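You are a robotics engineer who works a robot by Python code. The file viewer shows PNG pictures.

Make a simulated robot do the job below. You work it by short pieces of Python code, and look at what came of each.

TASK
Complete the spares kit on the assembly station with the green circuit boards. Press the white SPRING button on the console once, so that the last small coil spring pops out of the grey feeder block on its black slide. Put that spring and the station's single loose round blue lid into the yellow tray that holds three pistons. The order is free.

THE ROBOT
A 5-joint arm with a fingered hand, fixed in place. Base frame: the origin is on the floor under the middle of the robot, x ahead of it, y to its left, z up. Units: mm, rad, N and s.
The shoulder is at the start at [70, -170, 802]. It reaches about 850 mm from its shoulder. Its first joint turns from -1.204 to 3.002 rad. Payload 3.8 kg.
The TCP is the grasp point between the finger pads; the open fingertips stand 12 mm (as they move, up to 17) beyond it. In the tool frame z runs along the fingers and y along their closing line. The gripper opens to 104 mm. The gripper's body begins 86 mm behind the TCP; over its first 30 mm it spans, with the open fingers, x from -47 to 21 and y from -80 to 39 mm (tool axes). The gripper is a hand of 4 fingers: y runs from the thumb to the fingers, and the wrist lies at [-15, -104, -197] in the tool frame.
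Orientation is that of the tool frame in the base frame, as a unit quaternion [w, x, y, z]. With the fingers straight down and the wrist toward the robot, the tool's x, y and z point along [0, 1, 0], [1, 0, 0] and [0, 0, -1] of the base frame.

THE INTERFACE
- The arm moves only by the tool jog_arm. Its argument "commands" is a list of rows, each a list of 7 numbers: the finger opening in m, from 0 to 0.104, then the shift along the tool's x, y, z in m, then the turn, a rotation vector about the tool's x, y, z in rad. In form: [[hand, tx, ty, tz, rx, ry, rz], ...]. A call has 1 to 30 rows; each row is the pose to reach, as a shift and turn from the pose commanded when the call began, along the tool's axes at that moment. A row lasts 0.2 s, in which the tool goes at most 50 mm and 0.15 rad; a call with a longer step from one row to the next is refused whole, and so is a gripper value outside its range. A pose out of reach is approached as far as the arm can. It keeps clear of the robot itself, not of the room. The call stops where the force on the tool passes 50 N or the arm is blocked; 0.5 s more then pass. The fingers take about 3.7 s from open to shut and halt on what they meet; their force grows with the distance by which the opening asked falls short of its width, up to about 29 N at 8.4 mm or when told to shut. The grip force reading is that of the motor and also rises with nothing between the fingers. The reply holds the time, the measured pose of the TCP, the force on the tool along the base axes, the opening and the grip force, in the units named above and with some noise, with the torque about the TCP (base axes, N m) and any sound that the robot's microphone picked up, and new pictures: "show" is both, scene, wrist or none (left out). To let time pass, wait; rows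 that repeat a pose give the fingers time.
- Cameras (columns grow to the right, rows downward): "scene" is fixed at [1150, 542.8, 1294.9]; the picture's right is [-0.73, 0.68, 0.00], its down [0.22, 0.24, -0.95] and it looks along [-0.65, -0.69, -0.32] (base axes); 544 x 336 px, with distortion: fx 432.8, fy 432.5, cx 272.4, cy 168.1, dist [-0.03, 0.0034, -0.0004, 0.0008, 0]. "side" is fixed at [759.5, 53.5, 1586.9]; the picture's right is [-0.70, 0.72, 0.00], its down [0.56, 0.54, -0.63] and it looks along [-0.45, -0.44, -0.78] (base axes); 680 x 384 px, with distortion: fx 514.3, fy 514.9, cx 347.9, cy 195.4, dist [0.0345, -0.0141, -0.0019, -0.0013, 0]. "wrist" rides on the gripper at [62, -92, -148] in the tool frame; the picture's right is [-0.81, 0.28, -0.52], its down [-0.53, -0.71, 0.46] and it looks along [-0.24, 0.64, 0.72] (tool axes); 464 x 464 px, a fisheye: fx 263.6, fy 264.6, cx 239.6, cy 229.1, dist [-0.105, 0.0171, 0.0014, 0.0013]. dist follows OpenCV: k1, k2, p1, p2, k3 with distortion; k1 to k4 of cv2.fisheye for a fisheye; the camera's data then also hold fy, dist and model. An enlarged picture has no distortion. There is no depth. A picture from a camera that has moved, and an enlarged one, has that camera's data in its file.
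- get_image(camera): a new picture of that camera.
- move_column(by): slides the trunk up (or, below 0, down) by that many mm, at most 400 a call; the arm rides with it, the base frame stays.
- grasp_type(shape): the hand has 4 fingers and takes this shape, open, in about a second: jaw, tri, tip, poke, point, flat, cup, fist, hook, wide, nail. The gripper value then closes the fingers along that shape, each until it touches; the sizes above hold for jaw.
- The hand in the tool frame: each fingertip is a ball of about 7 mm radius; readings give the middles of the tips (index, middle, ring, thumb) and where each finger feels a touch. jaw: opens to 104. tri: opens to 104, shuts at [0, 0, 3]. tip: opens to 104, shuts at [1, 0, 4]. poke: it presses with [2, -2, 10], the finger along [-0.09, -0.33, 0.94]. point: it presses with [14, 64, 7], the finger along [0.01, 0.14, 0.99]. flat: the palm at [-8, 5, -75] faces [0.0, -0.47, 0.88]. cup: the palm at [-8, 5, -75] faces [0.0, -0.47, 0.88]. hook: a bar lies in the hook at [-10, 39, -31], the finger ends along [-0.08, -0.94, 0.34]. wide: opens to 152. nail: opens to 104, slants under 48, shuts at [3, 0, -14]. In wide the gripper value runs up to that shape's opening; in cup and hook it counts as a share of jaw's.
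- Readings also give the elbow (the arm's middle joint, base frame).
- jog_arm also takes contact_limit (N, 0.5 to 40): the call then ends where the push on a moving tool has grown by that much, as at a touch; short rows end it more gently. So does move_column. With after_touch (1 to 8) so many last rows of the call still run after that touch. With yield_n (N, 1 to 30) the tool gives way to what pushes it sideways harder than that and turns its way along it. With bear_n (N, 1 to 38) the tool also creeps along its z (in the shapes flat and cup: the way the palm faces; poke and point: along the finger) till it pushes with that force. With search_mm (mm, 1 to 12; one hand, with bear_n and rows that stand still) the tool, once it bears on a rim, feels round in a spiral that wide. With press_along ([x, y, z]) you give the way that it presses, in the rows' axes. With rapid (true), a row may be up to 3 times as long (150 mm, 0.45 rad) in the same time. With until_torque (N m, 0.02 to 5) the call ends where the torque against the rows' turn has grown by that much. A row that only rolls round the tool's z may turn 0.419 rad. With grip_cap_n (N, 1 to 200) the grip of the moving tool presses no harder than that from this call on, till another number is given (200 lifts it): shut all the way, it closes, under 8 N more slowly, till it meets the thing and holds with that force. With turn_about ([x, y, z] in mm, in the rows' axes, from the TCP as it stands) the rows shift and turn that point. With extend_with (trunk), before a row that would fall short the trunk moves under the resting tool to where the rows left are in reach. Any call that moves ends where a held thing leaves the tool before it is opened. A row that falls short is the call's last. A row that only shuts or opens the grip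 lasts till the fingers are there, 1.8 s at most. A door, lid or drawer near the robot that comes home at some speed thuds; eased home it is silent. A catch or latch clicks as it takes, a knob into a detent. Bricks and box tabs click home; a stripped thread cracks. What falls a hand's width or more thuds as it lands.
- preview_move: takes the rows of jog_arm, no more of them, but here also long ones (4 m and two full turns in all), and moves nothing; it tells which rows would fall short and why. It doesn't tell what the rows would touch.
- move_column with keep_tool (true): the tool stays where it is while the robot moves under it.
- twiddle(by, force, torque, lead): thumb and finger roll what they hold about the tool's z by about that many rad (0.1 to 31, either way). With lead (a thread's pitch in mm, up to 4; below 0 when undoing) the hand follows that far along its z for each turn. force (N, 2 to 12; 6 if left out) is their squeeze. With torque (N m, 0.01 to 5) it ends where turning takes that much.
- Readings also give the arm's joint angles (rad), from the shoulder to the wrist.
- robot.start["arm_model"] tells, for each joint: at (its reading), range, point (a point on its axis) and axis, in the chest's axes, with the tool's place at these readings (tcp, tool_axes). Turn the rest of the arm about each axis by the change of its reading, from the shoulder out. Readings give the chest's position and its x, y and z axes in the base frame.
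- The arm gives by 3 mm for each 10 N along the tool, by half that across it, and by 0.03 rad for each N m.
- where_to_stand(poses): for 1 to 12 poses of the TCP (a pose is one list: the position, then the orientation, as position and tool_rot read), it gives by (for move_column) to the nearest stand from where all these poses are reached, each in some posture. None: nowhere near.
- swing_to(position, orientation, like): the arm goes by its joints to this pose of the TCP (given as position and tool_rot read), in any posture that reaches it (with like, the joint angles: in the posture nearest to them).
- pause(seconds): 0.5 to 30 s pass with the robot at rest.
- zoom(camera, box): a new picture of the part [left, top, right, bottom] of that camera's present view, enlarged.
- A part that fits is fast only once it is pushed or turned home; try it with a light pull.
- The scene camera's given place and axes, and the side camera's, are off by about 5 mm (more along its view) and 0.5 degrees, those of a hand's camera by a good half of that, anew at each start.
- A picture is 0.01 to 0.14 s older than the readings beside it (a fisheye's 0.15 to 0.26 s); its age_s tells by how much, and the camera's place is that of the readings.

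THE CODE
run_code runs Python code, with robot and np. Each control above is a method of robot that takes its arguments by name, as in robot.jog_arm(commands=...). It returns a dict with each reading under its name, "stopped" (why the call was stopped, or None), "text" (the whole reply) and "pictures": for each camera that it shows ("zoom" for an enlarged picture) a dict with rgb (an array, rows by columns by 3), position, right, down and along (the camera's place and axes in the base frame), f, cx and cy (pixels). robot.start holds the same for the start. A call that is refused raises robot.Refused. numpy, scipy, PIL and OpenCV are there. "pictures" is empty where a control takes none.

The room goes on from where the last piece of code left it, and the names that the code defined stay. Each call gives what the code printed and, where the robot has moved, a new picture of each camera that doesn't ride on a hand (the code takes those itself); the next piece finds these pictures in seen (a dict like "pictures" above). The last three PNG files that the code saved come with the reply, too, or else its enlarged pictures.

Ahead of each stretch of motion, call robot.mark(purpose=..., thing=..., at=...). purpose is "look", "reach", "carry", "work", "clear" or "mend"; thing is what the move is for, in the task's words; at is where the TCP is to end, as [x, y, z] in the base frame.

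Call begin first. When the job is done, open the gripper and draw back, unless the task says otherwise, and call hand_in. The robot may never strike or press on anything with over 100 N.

Request:
begin()

```text
The code runs in /workdir/runs/start0.
time: 0.0
position: [582.2, -132.5, 1071.7]
tool_rot: [0.001, 0.707, 0.707, 0.0]
force: [0.3, -0.8, 0.2]
ft_torque: [0.0, -0.01, 0.0]
width: 103.4
grasp_force: 0.1
shape: jaw
fingertips: [[6.4, 58.3, 4.1], [-11.3, 59.0, 4.0], [-28.4, 58.2, -0.6], [-0.3, -58.8, 2.4]]
joint angles: [2.229, -0.037, 0.0, 0.428, 0.0, -2.011, 0.037]
elbow: [320.1, -158.3, 1032.9]
trunk travel left (down, up): [-255.0, 685.0]
chest position: [-0.2, -0.4, 802.1]
chest axes: [[1.0, 0.0002, 0.0], [-0.0002, 1.0, 0.0001], [0.0, -0.0001, 1.0]]
at 0 s; pictures: scene, side
```

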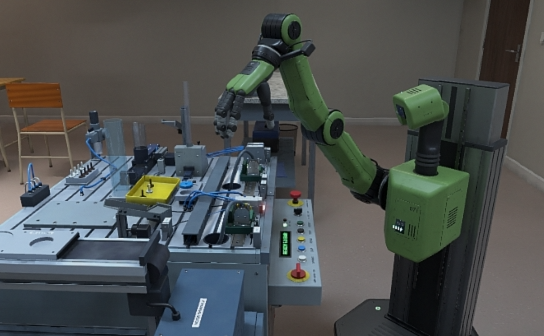

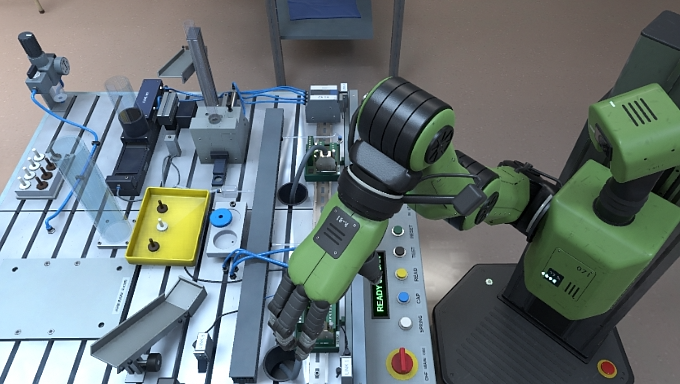

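```python
from PIL import Image
import json
print({k:v for k,v in robot.start.items() if k not in('pictures','text')})
for k,p in robot.start['pictures'].items():
    print(k,{a:b for a,b in p.items() if a!='rgb'})
def z(cam,box,name=None):
    r=robot.zoom(camera=cam,box=box)
    p=r['pictures']['zoom']
    if name: Image.fromarray(p['rgb']).save(name)
    print(name,p['rgb'].shape,{a:b for a,b in p.items() if a!='rgb'})
    return p
a=z('side',[110,80,290,280],'a.png')
b=z('side',[350,200,450,384],'b.png')
c=z('scene',[110,120,330,300],'c.png')
```

```text
{'stopped': None, 'time': 0.0, 'position': [582.2, -132.5, 1071.7], 'tool_rot': [0.001, 0.707, 0.707, 0.0], 'force': [0.3, -0.8, 0.2], 'ft_torque': [0.0, -0.01, 0.0], 'width': 103.4, 'grasp_force': 0.1, 'shape': 'jaw', 'fingertips': [[6.4, 58.3, 4.1], [-11.3, 59.0, 4.0], [-28.4, 58.2, -0.6], [-0.3, -58.8, 2.4]], 'joint angles': [2.229, -0.037, 0.0, 0.428, 0.0, -2.011, 0.037], 'elbow': [320.1, -158.3, 1032.9], 'trunk travel left (down, up)': [-255.0, 685.0], 'chest position': [-0.2, -0.4, 802.1], 'chest axes': [[1.0, 0.0002, 0.0], [-0.0002, 1.0, 0.0001], [0.0, -0.0001, 1.0]], 'arm_model': {'at': [2.22896, -0.03613, 0.0, 0.42673, 0.0, -2.0101, 0.03613], 'range': [[-1.15192, 2.96706], [-0.40143, 2.56563], [0.0, 0.0], [0.03491, 2.51327], [0.0, 0.0], [-2.00713, 2.00713], [-3.00197, 3.00197]], 'point': [[70.0, -100.3, 0.1], [70.0, -169.5, 0.1], [150.5, -165.8, 62.4], [320.2, -157.2, 231.1], [388.8, -153.8, 297.4], [478.7, -147.5, 467.8], [511.8, -147.5, 423.9]], 'axis': [[0.0, -1.0, 0.0001], [0.6118, -0.0001, -0.7911], [0.0, 0.0, 0.0], [0.0285, -0.9993, 0.0222], [0.0, 0.0, 0.0], [0.0285, -0.9993, 0.0222], [0.6019, -0.0005, -0.7986]], 'slides': [False, False, False, False, False, False, False], 'tcp': [583.1, -132.6, 270.6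], 'tool_axes': [[0.0003, 1.0, -0.0005], [1.0, -0.0003, 0.0], [0.0, -0.0005, -1.0]]}}
scene {'position': array([1150. ,  542.8, 1294.9]), 'right': array([-0.7315,  0.6819,  0.    ]), 'down': array([ 0.2212,  0.2373, -0.9459]), 'along': array([-0.645 , -0.6919, -0.3244]), 'f': 432.8, 'cx': 272.4, 'cy': 168.1, 'fy': 432.5, 'dist': array([-0.03  ,  0.0034, -0.0004,  0.0008,  0.    ]), 'model': 'radial', 'age_s': 0.107}
wrist {'position': array([ 491. ,  -70.6, 1220.5]), 'right': array([ 0.2744, -0.8109,  0.517 ]), 'down': array([-0.7138, -0.532 , -0.4556]), 'along': array([ 0.6444, -0.244 , -0.7248]), 'f': 263.6, 'cx': 239.6, 'cy': 229.1, 'fy': 264.6, 'dist': array([-0.105 ,  0.0171,  0.0014,  0.0013]), 'model': 'fisheye', 'age_s': 0.26}
side {'position': array([ 759.5,   53.5, 1586.9]), 'right': array([-0.6977,  0.7164,  0.    ]), 'down': array([ 0.5561,  0.5415, -0.6305]), 'along': array([-0.4517, -0.4399, -0.7762]), 'f': 514.3, 'cx': 347.9, 'cy': 195.4, 'fy': 514.9, 'dist': array([ 0.0345, -0.0141, -0.0019, -0.0013,  0.    ]), 'model': 'radial', 'age_s': 0.137}
a.png (385, 680, 3) {'position': array([ 759.5,   53.5, 1586.9]), 'right': array([-0.6977,  0.7164,  0.    ]), 'down': array([ 0.5561,  0.5415, -0.6305]), 'along': array([-0.4517, -0.4399, -0.7762]), 'f': 993.2, 'cx': 623.4, 'cy': 221.7, 'age_s': 0.137}
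b.png (385, 680, 3) {'position': array([ 759.5,   53.5, 1586.9]), 'right': array([-0.6977,  0.7164,  0.    ]), 'down': array([ 0.5561,  0.5415, -0.6305]), 'along': array([-0.4517, -0.4399, -0.7762]), 'f': 1079.8, 'cx': 230.5, 'cy': -9.8, 'age_s': 0.137}
c.png (333, 544, 3) {'position': array([1150. ,  542.8, 1294.9]), 'right': array([-0.7315,  0.6819,  0.    ]), 'down': array([ 0.2212,  0.2373, -0.9459]), 'along': array([-0.645 , -0.6919, -0.3244]), 'f': 793.8, 'cx': 369.1, 'cy': 88.6, 'age_s': 0.107}
at 0 s; pictures: a.png, b.png, c.png
```

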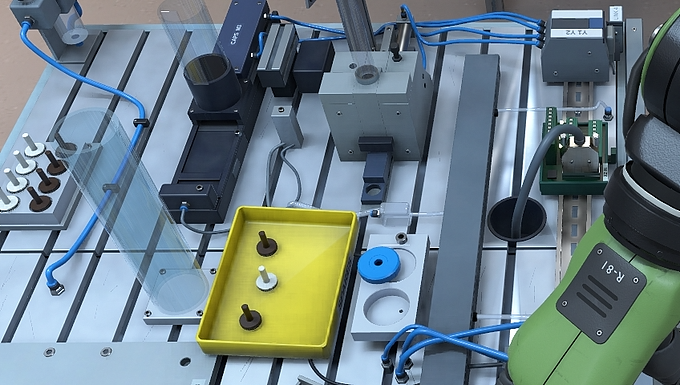

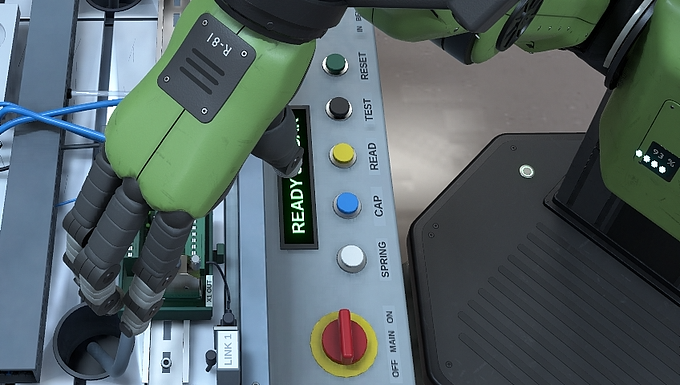

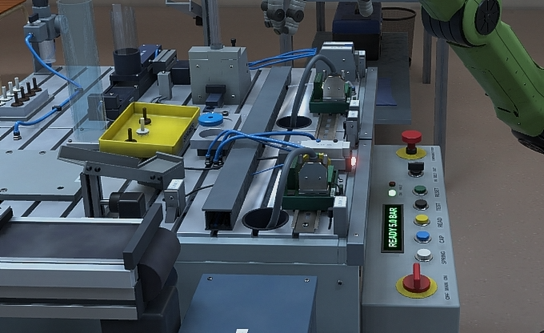

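```python
import cv2
from scipy.spatial.transform import Rotation as Rot
np.set_printoptions(precision=3,suppress=True)
def z(cam,box,name=None):
    r=robot.zoom(camera=cam,box=box)
    p=r['pictures']['zoom']
    if name: Image.fromarray(p['rgb']).save(name)
    return p
def ray(p,u,v):
    f=p['f'];fy=p.get('fy',f)
    K=np.array([[f,0,p['cx']],[0,fy,p['cy']],[0,0,1.]])
    pt=np.array([[[u,v]]],float)
    if p.get('model')=='fisheye':
        x,y=cv2.fisheye.undistortPoints(pt,K,np.array(p['dist'],float))[0,0]
    elif 'dist' in p and p['dist'] is not None:
        x,y=cv2.undistortPoints(pt,K,np.array(p['dist'],float))[0,0]
    else:
        x,y=(u-p['cx'])/f,(v-p['cy'])/fy
    d=x*np.array(p['right'])+y*np.array(p['down'])+np.array(p['along'])
    return np.array(p['position'],float),d/np.linalg.norm(d)
def tri(*rays):
    A=np.zeros((3,3));b=np.zeros(3)
    for o,d in rays:
        M=np.eye(3)-np.outer(d,d);A+=M;b+=M@o
    X=np.linalg.solve(A,b)
    return X,[round(float(np.linalg.norm(np.cross(X-o,d))),1) for o,d in rays]
def atz(r,zz):
    o,d=r;return o+d*(zz-o[2])/d[2]
def proj(p,X):
    X=np.atleast_2d(np.array(X,float))-p['position']
    c=np.stack([X@p['right'],X@p['down'],X@p['along']],1)
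    f=p['f'];fy=p.get('fy',f)
    K=np.array([[f,0,p['cx']],[0,fy,p['cy']],[0,0,1.]])
    if p.get('model')=='fisheye':
        return cv2.fisheye.projectPoints(c[None],np.zeros(3),np.zeros(3),K,np.array(p['dist'],float))[0][0]
    D=np.array(p['dist'],float) if 'dist' in p else np.zeros(5)
    return cv2.projectPoints(c,np.zeros(3),np.zeros(3),K,D)[0][:,0]
s1=z('side',[170,130,283,194],'a.png')
s2=z('side',[165,190,278,254],'b.png')
c1=z('scene',[145,150,235,206],'c.png')
```

```text
at 0 s; pictures: a.png, b.png, c.png
```

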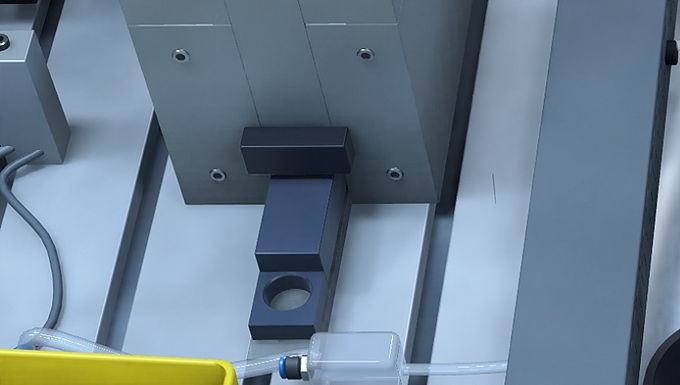

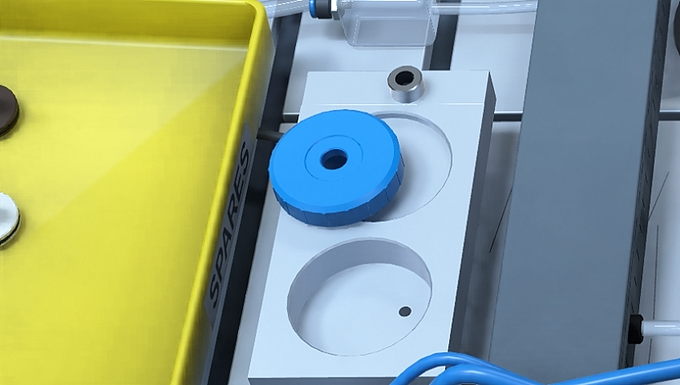

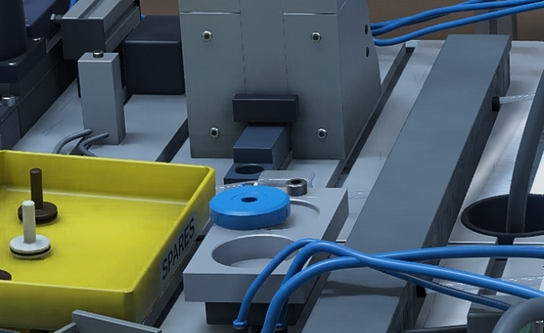

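```python
print('lid',tri(ray(s2,334,159),ray(c1,249.5,199.5)))
print('bolt',tri(ray(s2,404,77),ray(c1,296.5,182)))
print('pocket',tri(ray(s1,287,292),ray(c1,249,169)))
for n,a_,b_ in [('s1',(181,56),(207,35)),('s2',(365,54),(315.5,36)),('s3',(218,175),(214,132.5)),('s4',(395,174),(321.5,133))]:
    print(n,tri(ray(s1,*a_),ray(c1,*b_)))
print('blockcorner far right',tri(ray(s2,489,70),ray(c1,347,189)))
print('blockcorner near left',tri(ray(s2,248,377),ray(c1,183,273)))
s3=z('side',[350,280,463,344],'a.png')
c2=z('scene',[255,215,345,271],'b.png')
r=robot.get_image(camera='wrist');w0=r['pictures']['wrist']
Image.fromarray(w0['rgb']).resize((928,928),Image.LANCZOS).save('c.png')
```

```text
lid (array([ 520.57 , -504.176,  836.287]), [1.9, 1.9])
bolt (array([ 485.155, -516.491,  833.192]), [1.8, 1.8])
pocket (array([ 459.147, -604.132,  809.918]), [2.4, 2.4])
s1 (array([ 445.324, -661.011,  870.357]), [2.8, 2.8])
s2 (array([ 402.754, -618.1  ,  870.662]), [2.4, 2.4])
s3 (array([ 444.875, -661.986,  812.516]), [2.7, 2.7])
s4 (array([ 402.728, -617.854,  813.608]), [2.4, 2.4])
blockcorner far right (array([ 462.687, -504.466,  826.922]), [1.9, 1.9])
blockcorner near left (array([ 582.444, -465.871,  825.867]), [1.7, 1.7])
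at 0 s; pictures: a.png, b.png, c.png
```

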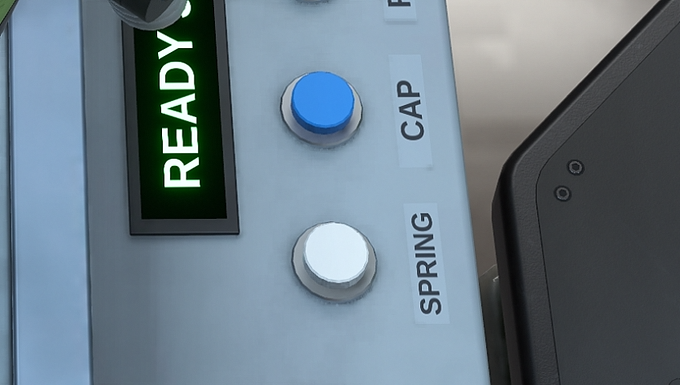

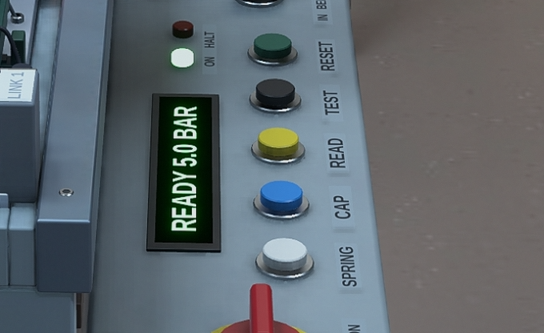

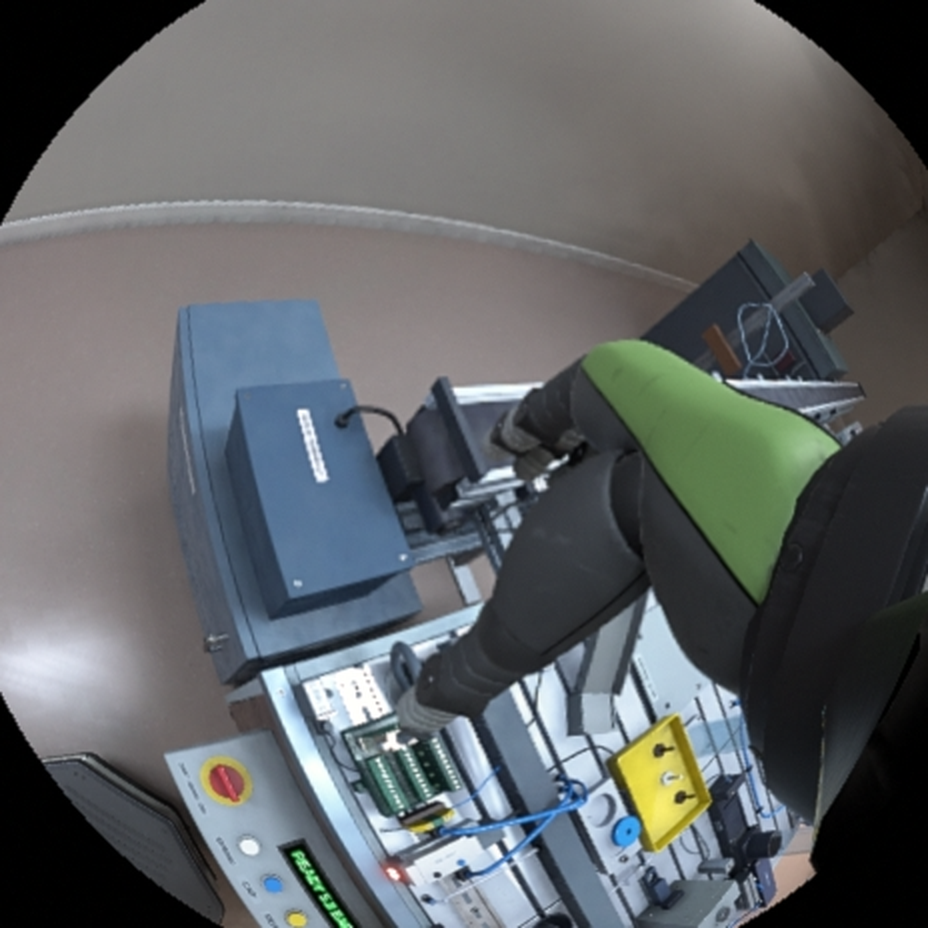

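```python
print('white',tri(ray(s3,335.5,251),ray(c2,284.5,249)))
print('blue',tri(ray(s3,322,99),ray(c2,281.5,191.5)))
print('white3',tri(ray(s3,335.5,251),ray(c2,284.5,249),ray(w0,249/2,846/2)))
print('lid3',tri(ray(s2,334,159),ray(c1,249.5,199.5),ray(w0,627/2,831/2)))
wz1=z('wrist',[90,380,170,460],'a.png')
wz2=z('wrist',[280,370,370,460],'b.png')
print({a:b for a,b in wz1.items() if a!='rgb'})
print({a:b for a,b in wz2.items() if a!='rgb'})
s4=z('side',[130,15,300,190],'c.png')
```

```text
white (array([ 374.008, -168.662,  675.134]), [0.3, 0.3])
blue (array([ 336.315, -206.241,  675.519]), [0.3, 0.3])
white3 (array([ 371.081, -171.666,  672.085]), [2.6, 0.5, 2.3])
lid3 (array([ 517.011, -507.381,  831.406]), [0.8, 4.6, 4.3])
{'position': array([ 491. ,  -70.6, 1220.5]), 'right': array([ 0.274, -0.811,  0.517]), 'down': array([-0.714, -0.532, -0.456]), 'along': array([ 0.644, -0.244, -0.725]), 'f': 254.8, 'cx': 546.1, 'cy': -82.6, 'age_s': 0.26}
{'position': array([ 491. ,  -70.6, 1220.5]), 'right': array([ 0.274, -0.811,  0.517]), 'down': array([-0.714, -0.532, -0.456]), 'along': array([ 0.644, -0.244, -0.725]), 'f': 406.5, 'cx': -7.5, 'cy': -252.2, 'age_s': 0.26}
at 0 s; pictures: a.png, b.png, c.png
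```

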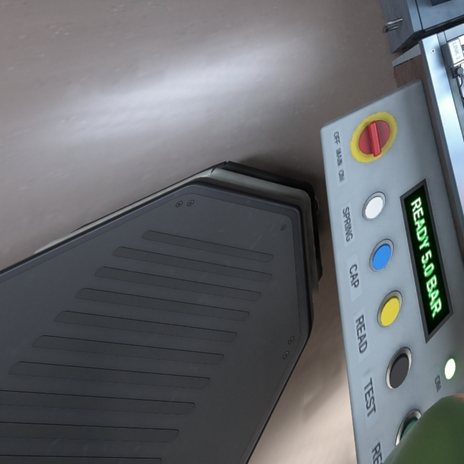

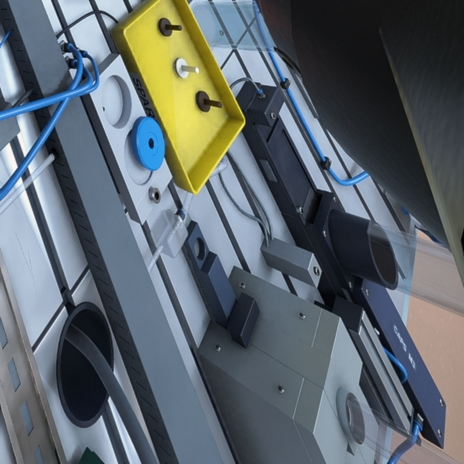

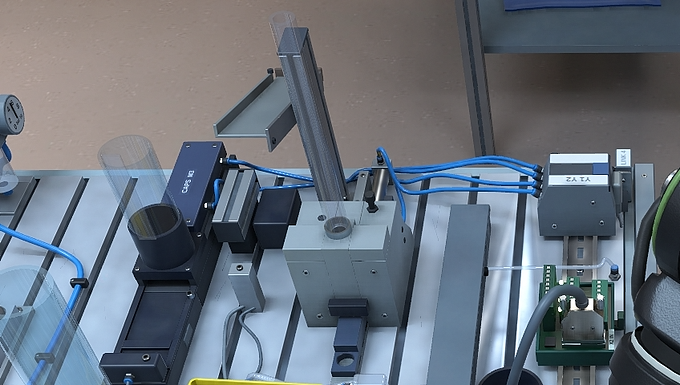

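```python
wz1=z('wrist',[115,410,160,455],'a.png')
wz2=z('wrist',[297,403,345,455],'b.png')
wz3=z('wrist',[305,360,360,425],'c.png')
for n,p in (('a',wz1),('b',wz2),('c',wz3)):
    Image.fromarray(p['rgb']).resize((928,928),Image.BICUBIC).save(n+'.png')
    print(p['f'],p['cx'],p['cy'])
```

```text
666.2 668.8 -620.3
684.2 -108.8 -580.5
774.8 -160.6 -445.9
at 0 s; pictures: a.png, b.png, c.png
```

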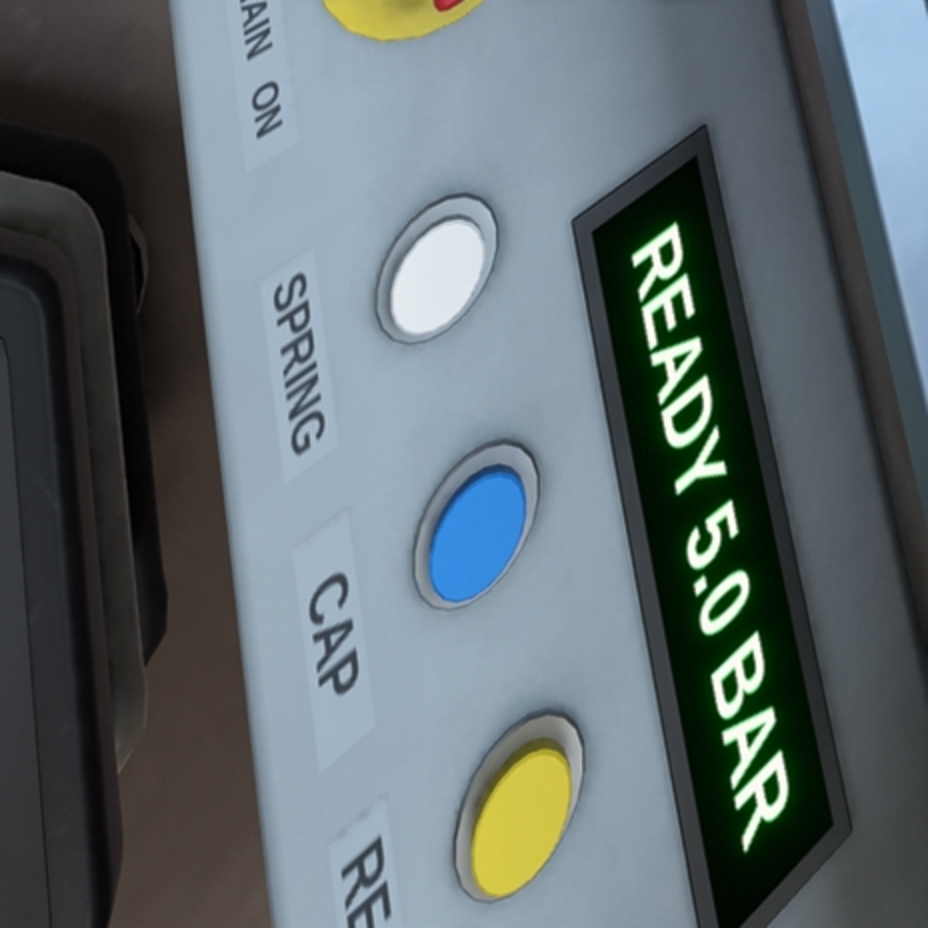

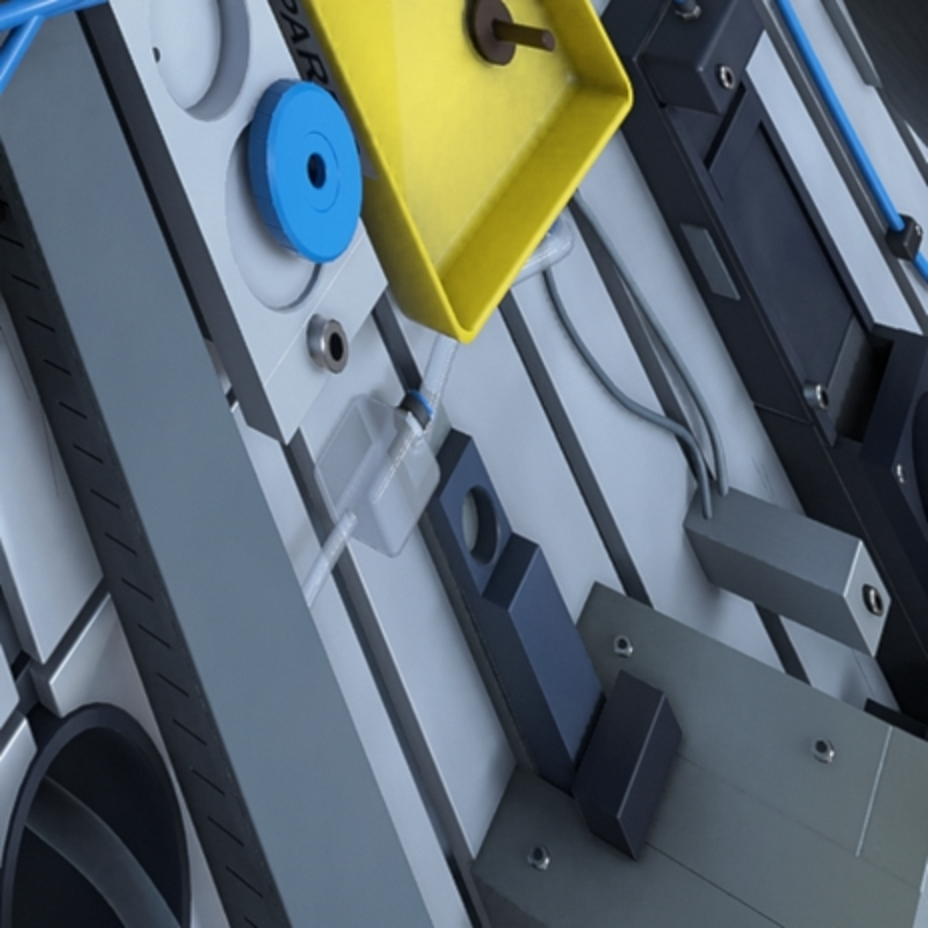

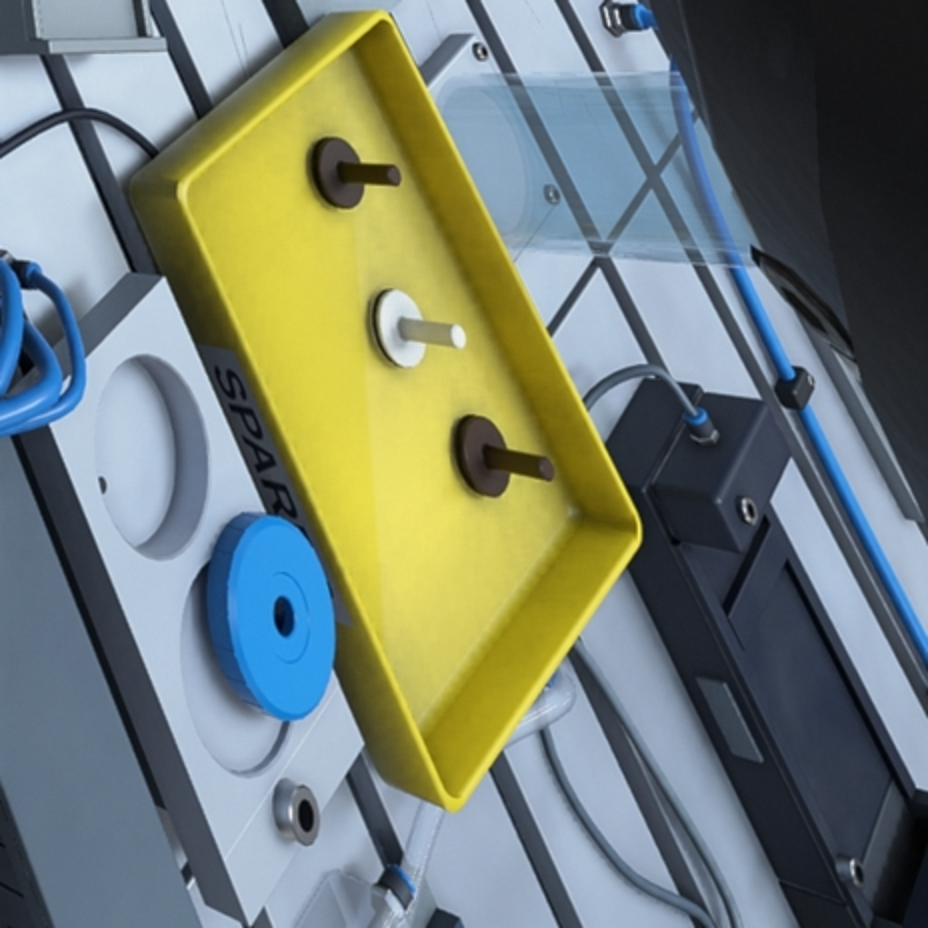

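```python
s5=z('side',[100,180,260,272],'a.png')
c3=z('scene',[112,160,202,216],'b.png')
Image.fromarray(c3['rgb']).resize((1088,666),Image.BICUBIC).save('b.png')
c4=z('scene',[100,70,280,200],'c.png')
Image.fromarray(c4['rgb']).resize((1088,666),Image.BICUBIC).save('c.png')
```

```text
at 0 s; pictures: a.png, b.png, c.png
```

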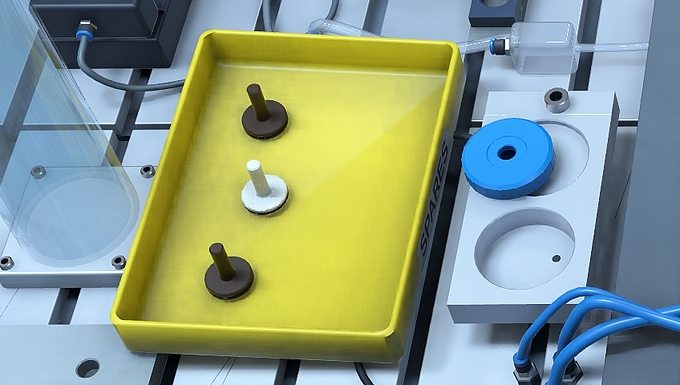

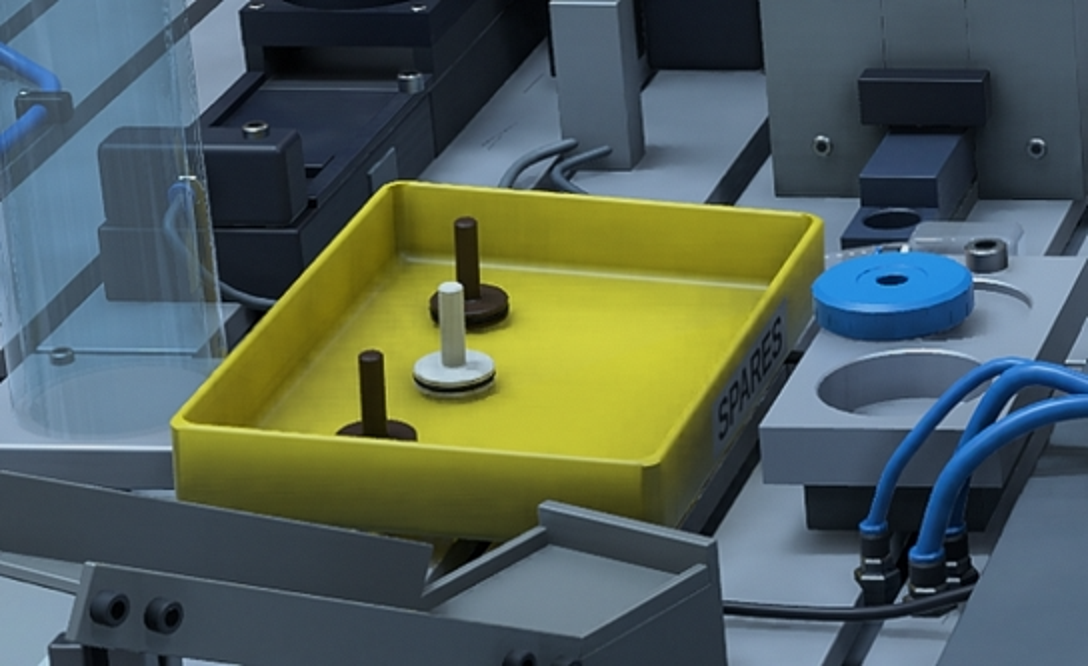

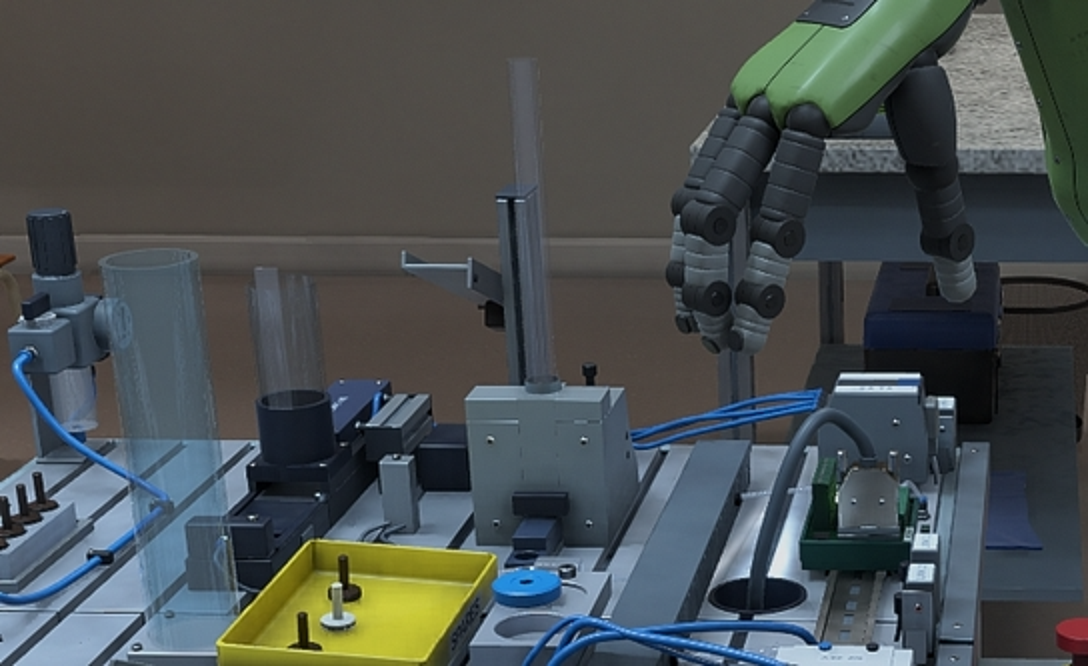

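```python
from scipy.optimize import least_squares
H=lambda u,v:((u-.5)/2,(v-.5)/2)
obs={}
def add(n,*l):
    obs.setdefault(n,[]).extend(l)
S,C,W='side','scene','wrist'
add('white',(S,s3,(335.5,251)),(C,c2,(284.5,249)),(W,wz1,H(437,277)))
add('blue',(S,s3,(322,99)),(C,c2,(281.5,191.5)),(W,wz1,H(477,537)))
add('disp1',(S,s3,(239.5,233)),(C,c2,(220.5,249)),(W,wz1,H(573,221)))
add('disp2',(S,s3,(129.5,233)),(C,c2,(146.5,248)),(W,wz1,H(706,126)))
add('lid',(S,s2,(334,159)),(C,c1,(249.5,199.5)),(W,wz2,H(317,171)),(W,wz3,H(284,616)),(C,c3,H(890,279)),(S,s5,(507,152)))
add('bolt',(S,s2,(404,77)),(C,c1,(296.5,182)),(W,wz2,H(336,347)),(W,wz3,H(306,816)))
add('pocket',(S,s1,(287,292)),(C,c1,(249,169)),(W,wz2,H(480,524)),(C,c3,H(891,218)))
add('s1',(S,s1,(181,56)),(C,c1,(207,35)),(W,wz2,H(824,749)))
add('s2',(S,s1,(365,54)),(C,c1,(315.5,36)))
add('s3',(S,s1,(218,175)),(C,c1,(214,132.5)),(W,wz2,H(623,644)))
add('s4',(S,s1,(395,174)),(C,c1,(321.5,133)),(W,wz2,H(539,855)))
add('p1',(S,s5,(253,88)),(C,c3,H(466,221)),(W,wz3,H(545,467)))
add('p2',(S,s5,(253,164.5)),(C,c3,H(451,287)),(W,wz3,H(458,336)))
add('p3',(S,s5,(216,248)),(C,c3,H(371,355)),(W,wz3,H(393,175)))
add('t_farR',(S,s5,(456,43)),(C,c3,H(818,215)),(W,wz3,H(454,807)))
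add('t_farL',(S,s5,(204,32)),(C,c3,H(391,183)),(W,wz3,H(640,535)))
add('t_nearL',(S,s5,(113,321)),(C,c3,H(174,423)),(W,wz3,H(386,13)))
add('t_nearR',(S,s5,(391,335)),(C,c3,H(655,465)),(W,wz3,H(179,186)))
add('b_farR',(S,s2,(489,70)),(C,c1,(347,189)),(W,wz2,H(286,443)))
add('b_nearL',(S,s2,(248,377)),(C,c1,(183,273)),(W,wz3,H(163,276)))
add('hole',(S,s2,(405,311.5)),(W,wz3,H(102,485)))
add('feedbaseL',(S,s1,(186,204)),(C,c3,H(776,195)),(W,wz2,H(596,582)))
add('stepL',(S,s1,(255,254)),(C,c3,H(860,177)),(W,wz2,H(540,545)))
add('stepR',(S,s1,(319,254)),(C,c3,H(937,179)),(W,wz2,H(509,611)))
add('barL',(S,s1,(240,146)),(C,c3,H(859,81)),(W,wz2,H(665,694)))
add('barR',(S,s1,(346,146)),(C,c3,H(984,83)),(W,wz2,H(616,818)))
add('slideendL',(S,s1,(248,325)),(C,c3,H(841,237)),(W,wz2,H(471,437)))
def corr(p,x,cam):
    q=dict(p)
    Rc=np.stack([p['right'],p['down'],p['along']],1)
    Rn=Rc@Rot.from_rotvec(x[3:6]).as_matrix()
    q['position']=p['position']+Rc@x[:3]
    q['right'],q['down'],q['along']=Rn.T
    return q
def U(X):
    X=np.array(X,float);s=.5**.5
    return np.array([(X[...,0]+X[...,1])*s,(-X[...,0]+X[...,1])*s,X[...,2]]).T
def B(u,v,zz):
    s=.5**.5;return np.array([(u-v)*s,(u+v)*s,zz])
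def bundle(levels,verbose=True):
    global CX,PT
    names=list(obs)
    X0=np.array([tri(*[ray(p,*uv) for c,p,uv in obs[n]])[0] for n in names])
    idx={S:0,C:1,W:2}
    sig=np.array([[3.5,3.5,6,.006,.006,.006]]*2+[[2,2,3,.0035,.0035,.0035]]).ravel()
    def res(x):
        cx=x[:18].reshape(3,6);X=x[18:].reshape(-1,3);out=list(x[:18]/sig)
        cache={}
        for i,n in enumerate(names):
            for c,p,uv in obs[n]:
                if id(p) not in cache: cache[id(p)]=corr(p,cx[idx[c]],c)
                q=cache[id(p)]
                e=proj(q,X[i])[0]-uv
                s_=1.0 if c==S else .7
                if c==W: s_=max(.7,0.4*p['f']/((X[i]-q['position'])@q['along']))
                out+=list(e/s_/(2.5 if n.startswith('t_') else 1))
        for g in levels:
            zz=np.array([X[names.index(n),2] for n in g]);out+=list((zz-zz.mean())/.2)
        return np.array(out)
    r=least_squares(res,np.r_[np.zeros(18),X0.ravel()],x_scale=np.r_[sig,np.ones(X0.size)],loss='soft_l1',f_scale=2)
    CX={k:r.x[:18].reshape(3,6)[i] for k,i in idx.items()}
    PT=dict(zip(names,r.x[18:].reshape(-1,3)))
    cov=np.linalg.inv(r.jac.T@r.jac);sd=np.sqrt(np.diag(cov))[18:].reshape(-1,3)
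    print(CX,'cost',r.cost,len(r.fun))
    if verbose:
        for n,s_ in zip(names,sd): print(n,PT[n].round(1),U(PT[n]).round(1),s_.round(1))
LV=[['white','blue'],['s1','s2'],['s3','s4'],['p1','p2','p3'],['t_farR','t_farL','t_nearL','t_nearR'],['b_farR','b_nearL'],['stepL','stepR'],['barL','barR'],['pocket','slideendL']]
bundle(LV)
def R_(cam,p,u,v): return ray(corr(p,CX[cam],cam),u,v)
for n,a_,b_ in [('tubetop',(283,18),H(522,60)),('feedtopL',(283,249),H(466,400)),('feedtopR',(385,249),H(601,402)),('posttop',(294,41),H(516,192)),('captube',(126,152),H(283,278))]:
    X,e=tri(R_(S,s4,*a_),R_(C,c4,*b_));print(n,X,U(X),e)
X,e=tri(R_(S,a,84,133),R_(C,c4,*H(149,260)));print('bigtube',X,U(X),e)
```

```text
{'side': array([ 0.743,  2.108,  0.619,  0.003, -0.002, -0.004]), 'scene': array([-1.375,  1.138,  0.712, -0.009,  0.002, -0.003]), 'wrist': array([ 0.484,  0.111, -2.12 ,  0.003, -0.003,  0.004])} cost 33.941228330510505 207
white [ 364.7 -174.7  655.3] [ 134.3 -381.4  655.3] [3.1 2.8 4.5]
blue [ 325.9 -213.3  655.2] [  79.6 -381.3  655.2] [3.3 2.9 4.5]
disp1 [ 379.1 -203.   648.9] [ 124.5 -411.6  648.9] [3.1 2.9 4.5]
disp2 [ 403.8 -228.6  648.1] [ 123.8 -447.2  648.1] [3.  2.9 4.5]
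lid [ 514.  -517.9  817. ] [  -2.8 -729.7  817. ] [2.9 4.1 3.9]
bolt [ 477.7 -530.8  813.3] [ -37.6 -713.1  813.3] [3.  4.2 4. ]
pocket [ 450.3 -622.   788. ] [-121.4 -758.3  788. ] [3.3 5.  4.3]
s1 [ 435.3 -682.   848.6] [-174.5 -790.1  848.6] [3.4 5.4 4.1]
s2 [ 391.5 -638.5  848.6] [-174.7 -728.3  848.6] [3.5 5.1 4.1]
s3 [ 435.4 -681.9  790.1] [-174.3 -790.1  790.1] [3.4 5.5 4.4]
s4 [ 391.4 -638.1  790.1] [-174.5 -728.   790.1] [3.5 5.2 4.4]
p1 [ 572.7 -631.   815.3] [ -41.2 -851.1  815.3] [3.1 4.9 4. ]
p2 [ 596.3 -593.8  815.1] [   1.8 -841.6  815.1] [3.  4.6 4. ]
p3 [ 632.1 -566.5  814.9] [  46.4 -847.6  814.9] [2.9 4.4 4. ]
t_farR [ 489.8 -593.2  808.1] [ -73.1 -765.7  808.1] [3.2 4.8 4.1]
t_farL [ 567.7 -684.   808.2] [ -82.2 -885.1  808.2] [3.2 5.4 4.1]
t_nearL [ 681.8 -571.5  808.2] [  78.  -886.2  808.2] [3.  4.6 4.1]
t_nearR [ 603.2 -481.   808. ] [  86.4 -766.7  808. ] [2.9 4.  4.1]
b_farR [ 454.9 -518.2  807.4] [ -44.8 -688.1  807.4] [3.1 4.2 3.9]
b_nearL [ 577.7 -477.2  807.5] [  71.  -745.9  807.5] [2.8 3.8 3.9]
hole [ 526.9 -471.4  794.8] [  39.2 -705.9  794.8] [2.9 3.9 4.1]
feedbaseL [ 444.8 -693.6  773.9] [-175.9 -805.   773.9] [3.5 5.6 4.6]
stepL [ 450.8 -636.7  796.6] [-131.5 -769.   796.6] [3.3 5.1 4.3]
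stepR [ 435.5 -621.3  796.5] [-131.3 -747.2  796.5] [3.3 5.  4.3]
barL [ 431.1 -666.8  812.7] [-166.7 -776.3  812.7] [3.4 5.3 4.3]
barR [ 406.  -640.8  812.8] [-166.  -740.2  812.8] [3.4 5.2 4.3]
slideendL [ 468.2 -619.4  787.9] [-106.9 -769.   787.9] [3.2 4.9 4.3]
tubetop [ 394.321 -678.95  1093.46 ] [-201.263 -758.917 1093.46 ] [0.7, 0.7]
feedtopL [ 444.077 -694.694  875.412] [-177.212 -805.233  875.412] [0.0, 0.0]
feedtopR [ 380.596 -630.129  875.414] [-176.447 -714.69   875.414] [1.1, 1.1]
posttop [ 324.634 -809.838  979.958] [-343.091 -802.193  979.958] [1.0, 1.0]
captube [ 500.044 -825.527  943.12 ] [-230.151 -937.32   943.12 ] [0.0, 0.0]
bigtube [ 663.702 -645.597 1012.286] [  12.802 -925.814 1012.286] [0.3, 0.3]
at 0 s; pictures: none, as the robot has not moved
```

```python
from PIL import ImageDraw
def Rq(q): return Rot.from_quat([q[1],q[2],q[3],q[0]]).as_matrix()
def qR(R):
    q=Rot.from_matrix(R).as_quat();return [float(q[3]),float(q[0]),float(q[1]),float(q[2])]
last=robot.start
def tips(r): return np.array(r['position'])+np.array(r['fingertips'])@Rq(r['tool_rot']).T
def over(p,cam,pts,name,rad=7,k=2,raw=True):
    im=Image.fromarray(p['rgb']);im=im.resize((im.width*k,im.height*k),Image.BICUBIC);d=ImageDraw.Draw(im)
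    for q,col in ([(p,'red')] if raw else [])+[(corr(p,CX[cam],cam),'lime')]:
        for X in pts:
            u,v=proj(q,X)[0]*k+(k-1)/2
            rr=rad*q['f']*k/((X-q['position'])@q['along'])
            d.ellipse([u-rr,v-rr,u+rr,v+rr],outline=col)
    im.save(name)
ct=z('scene',[200,95,290,151]);over(ct,C,tips(last),'a.png')
st=z('side',[250,310,363,374]);over(st,S,tips(last),'b.png')
wt=z('wrist',[160,190,330,390]);over(wt,W,tips(last),'c.png')
```

```text
at 0 s; pictures: a.png, b.png, c.png
```

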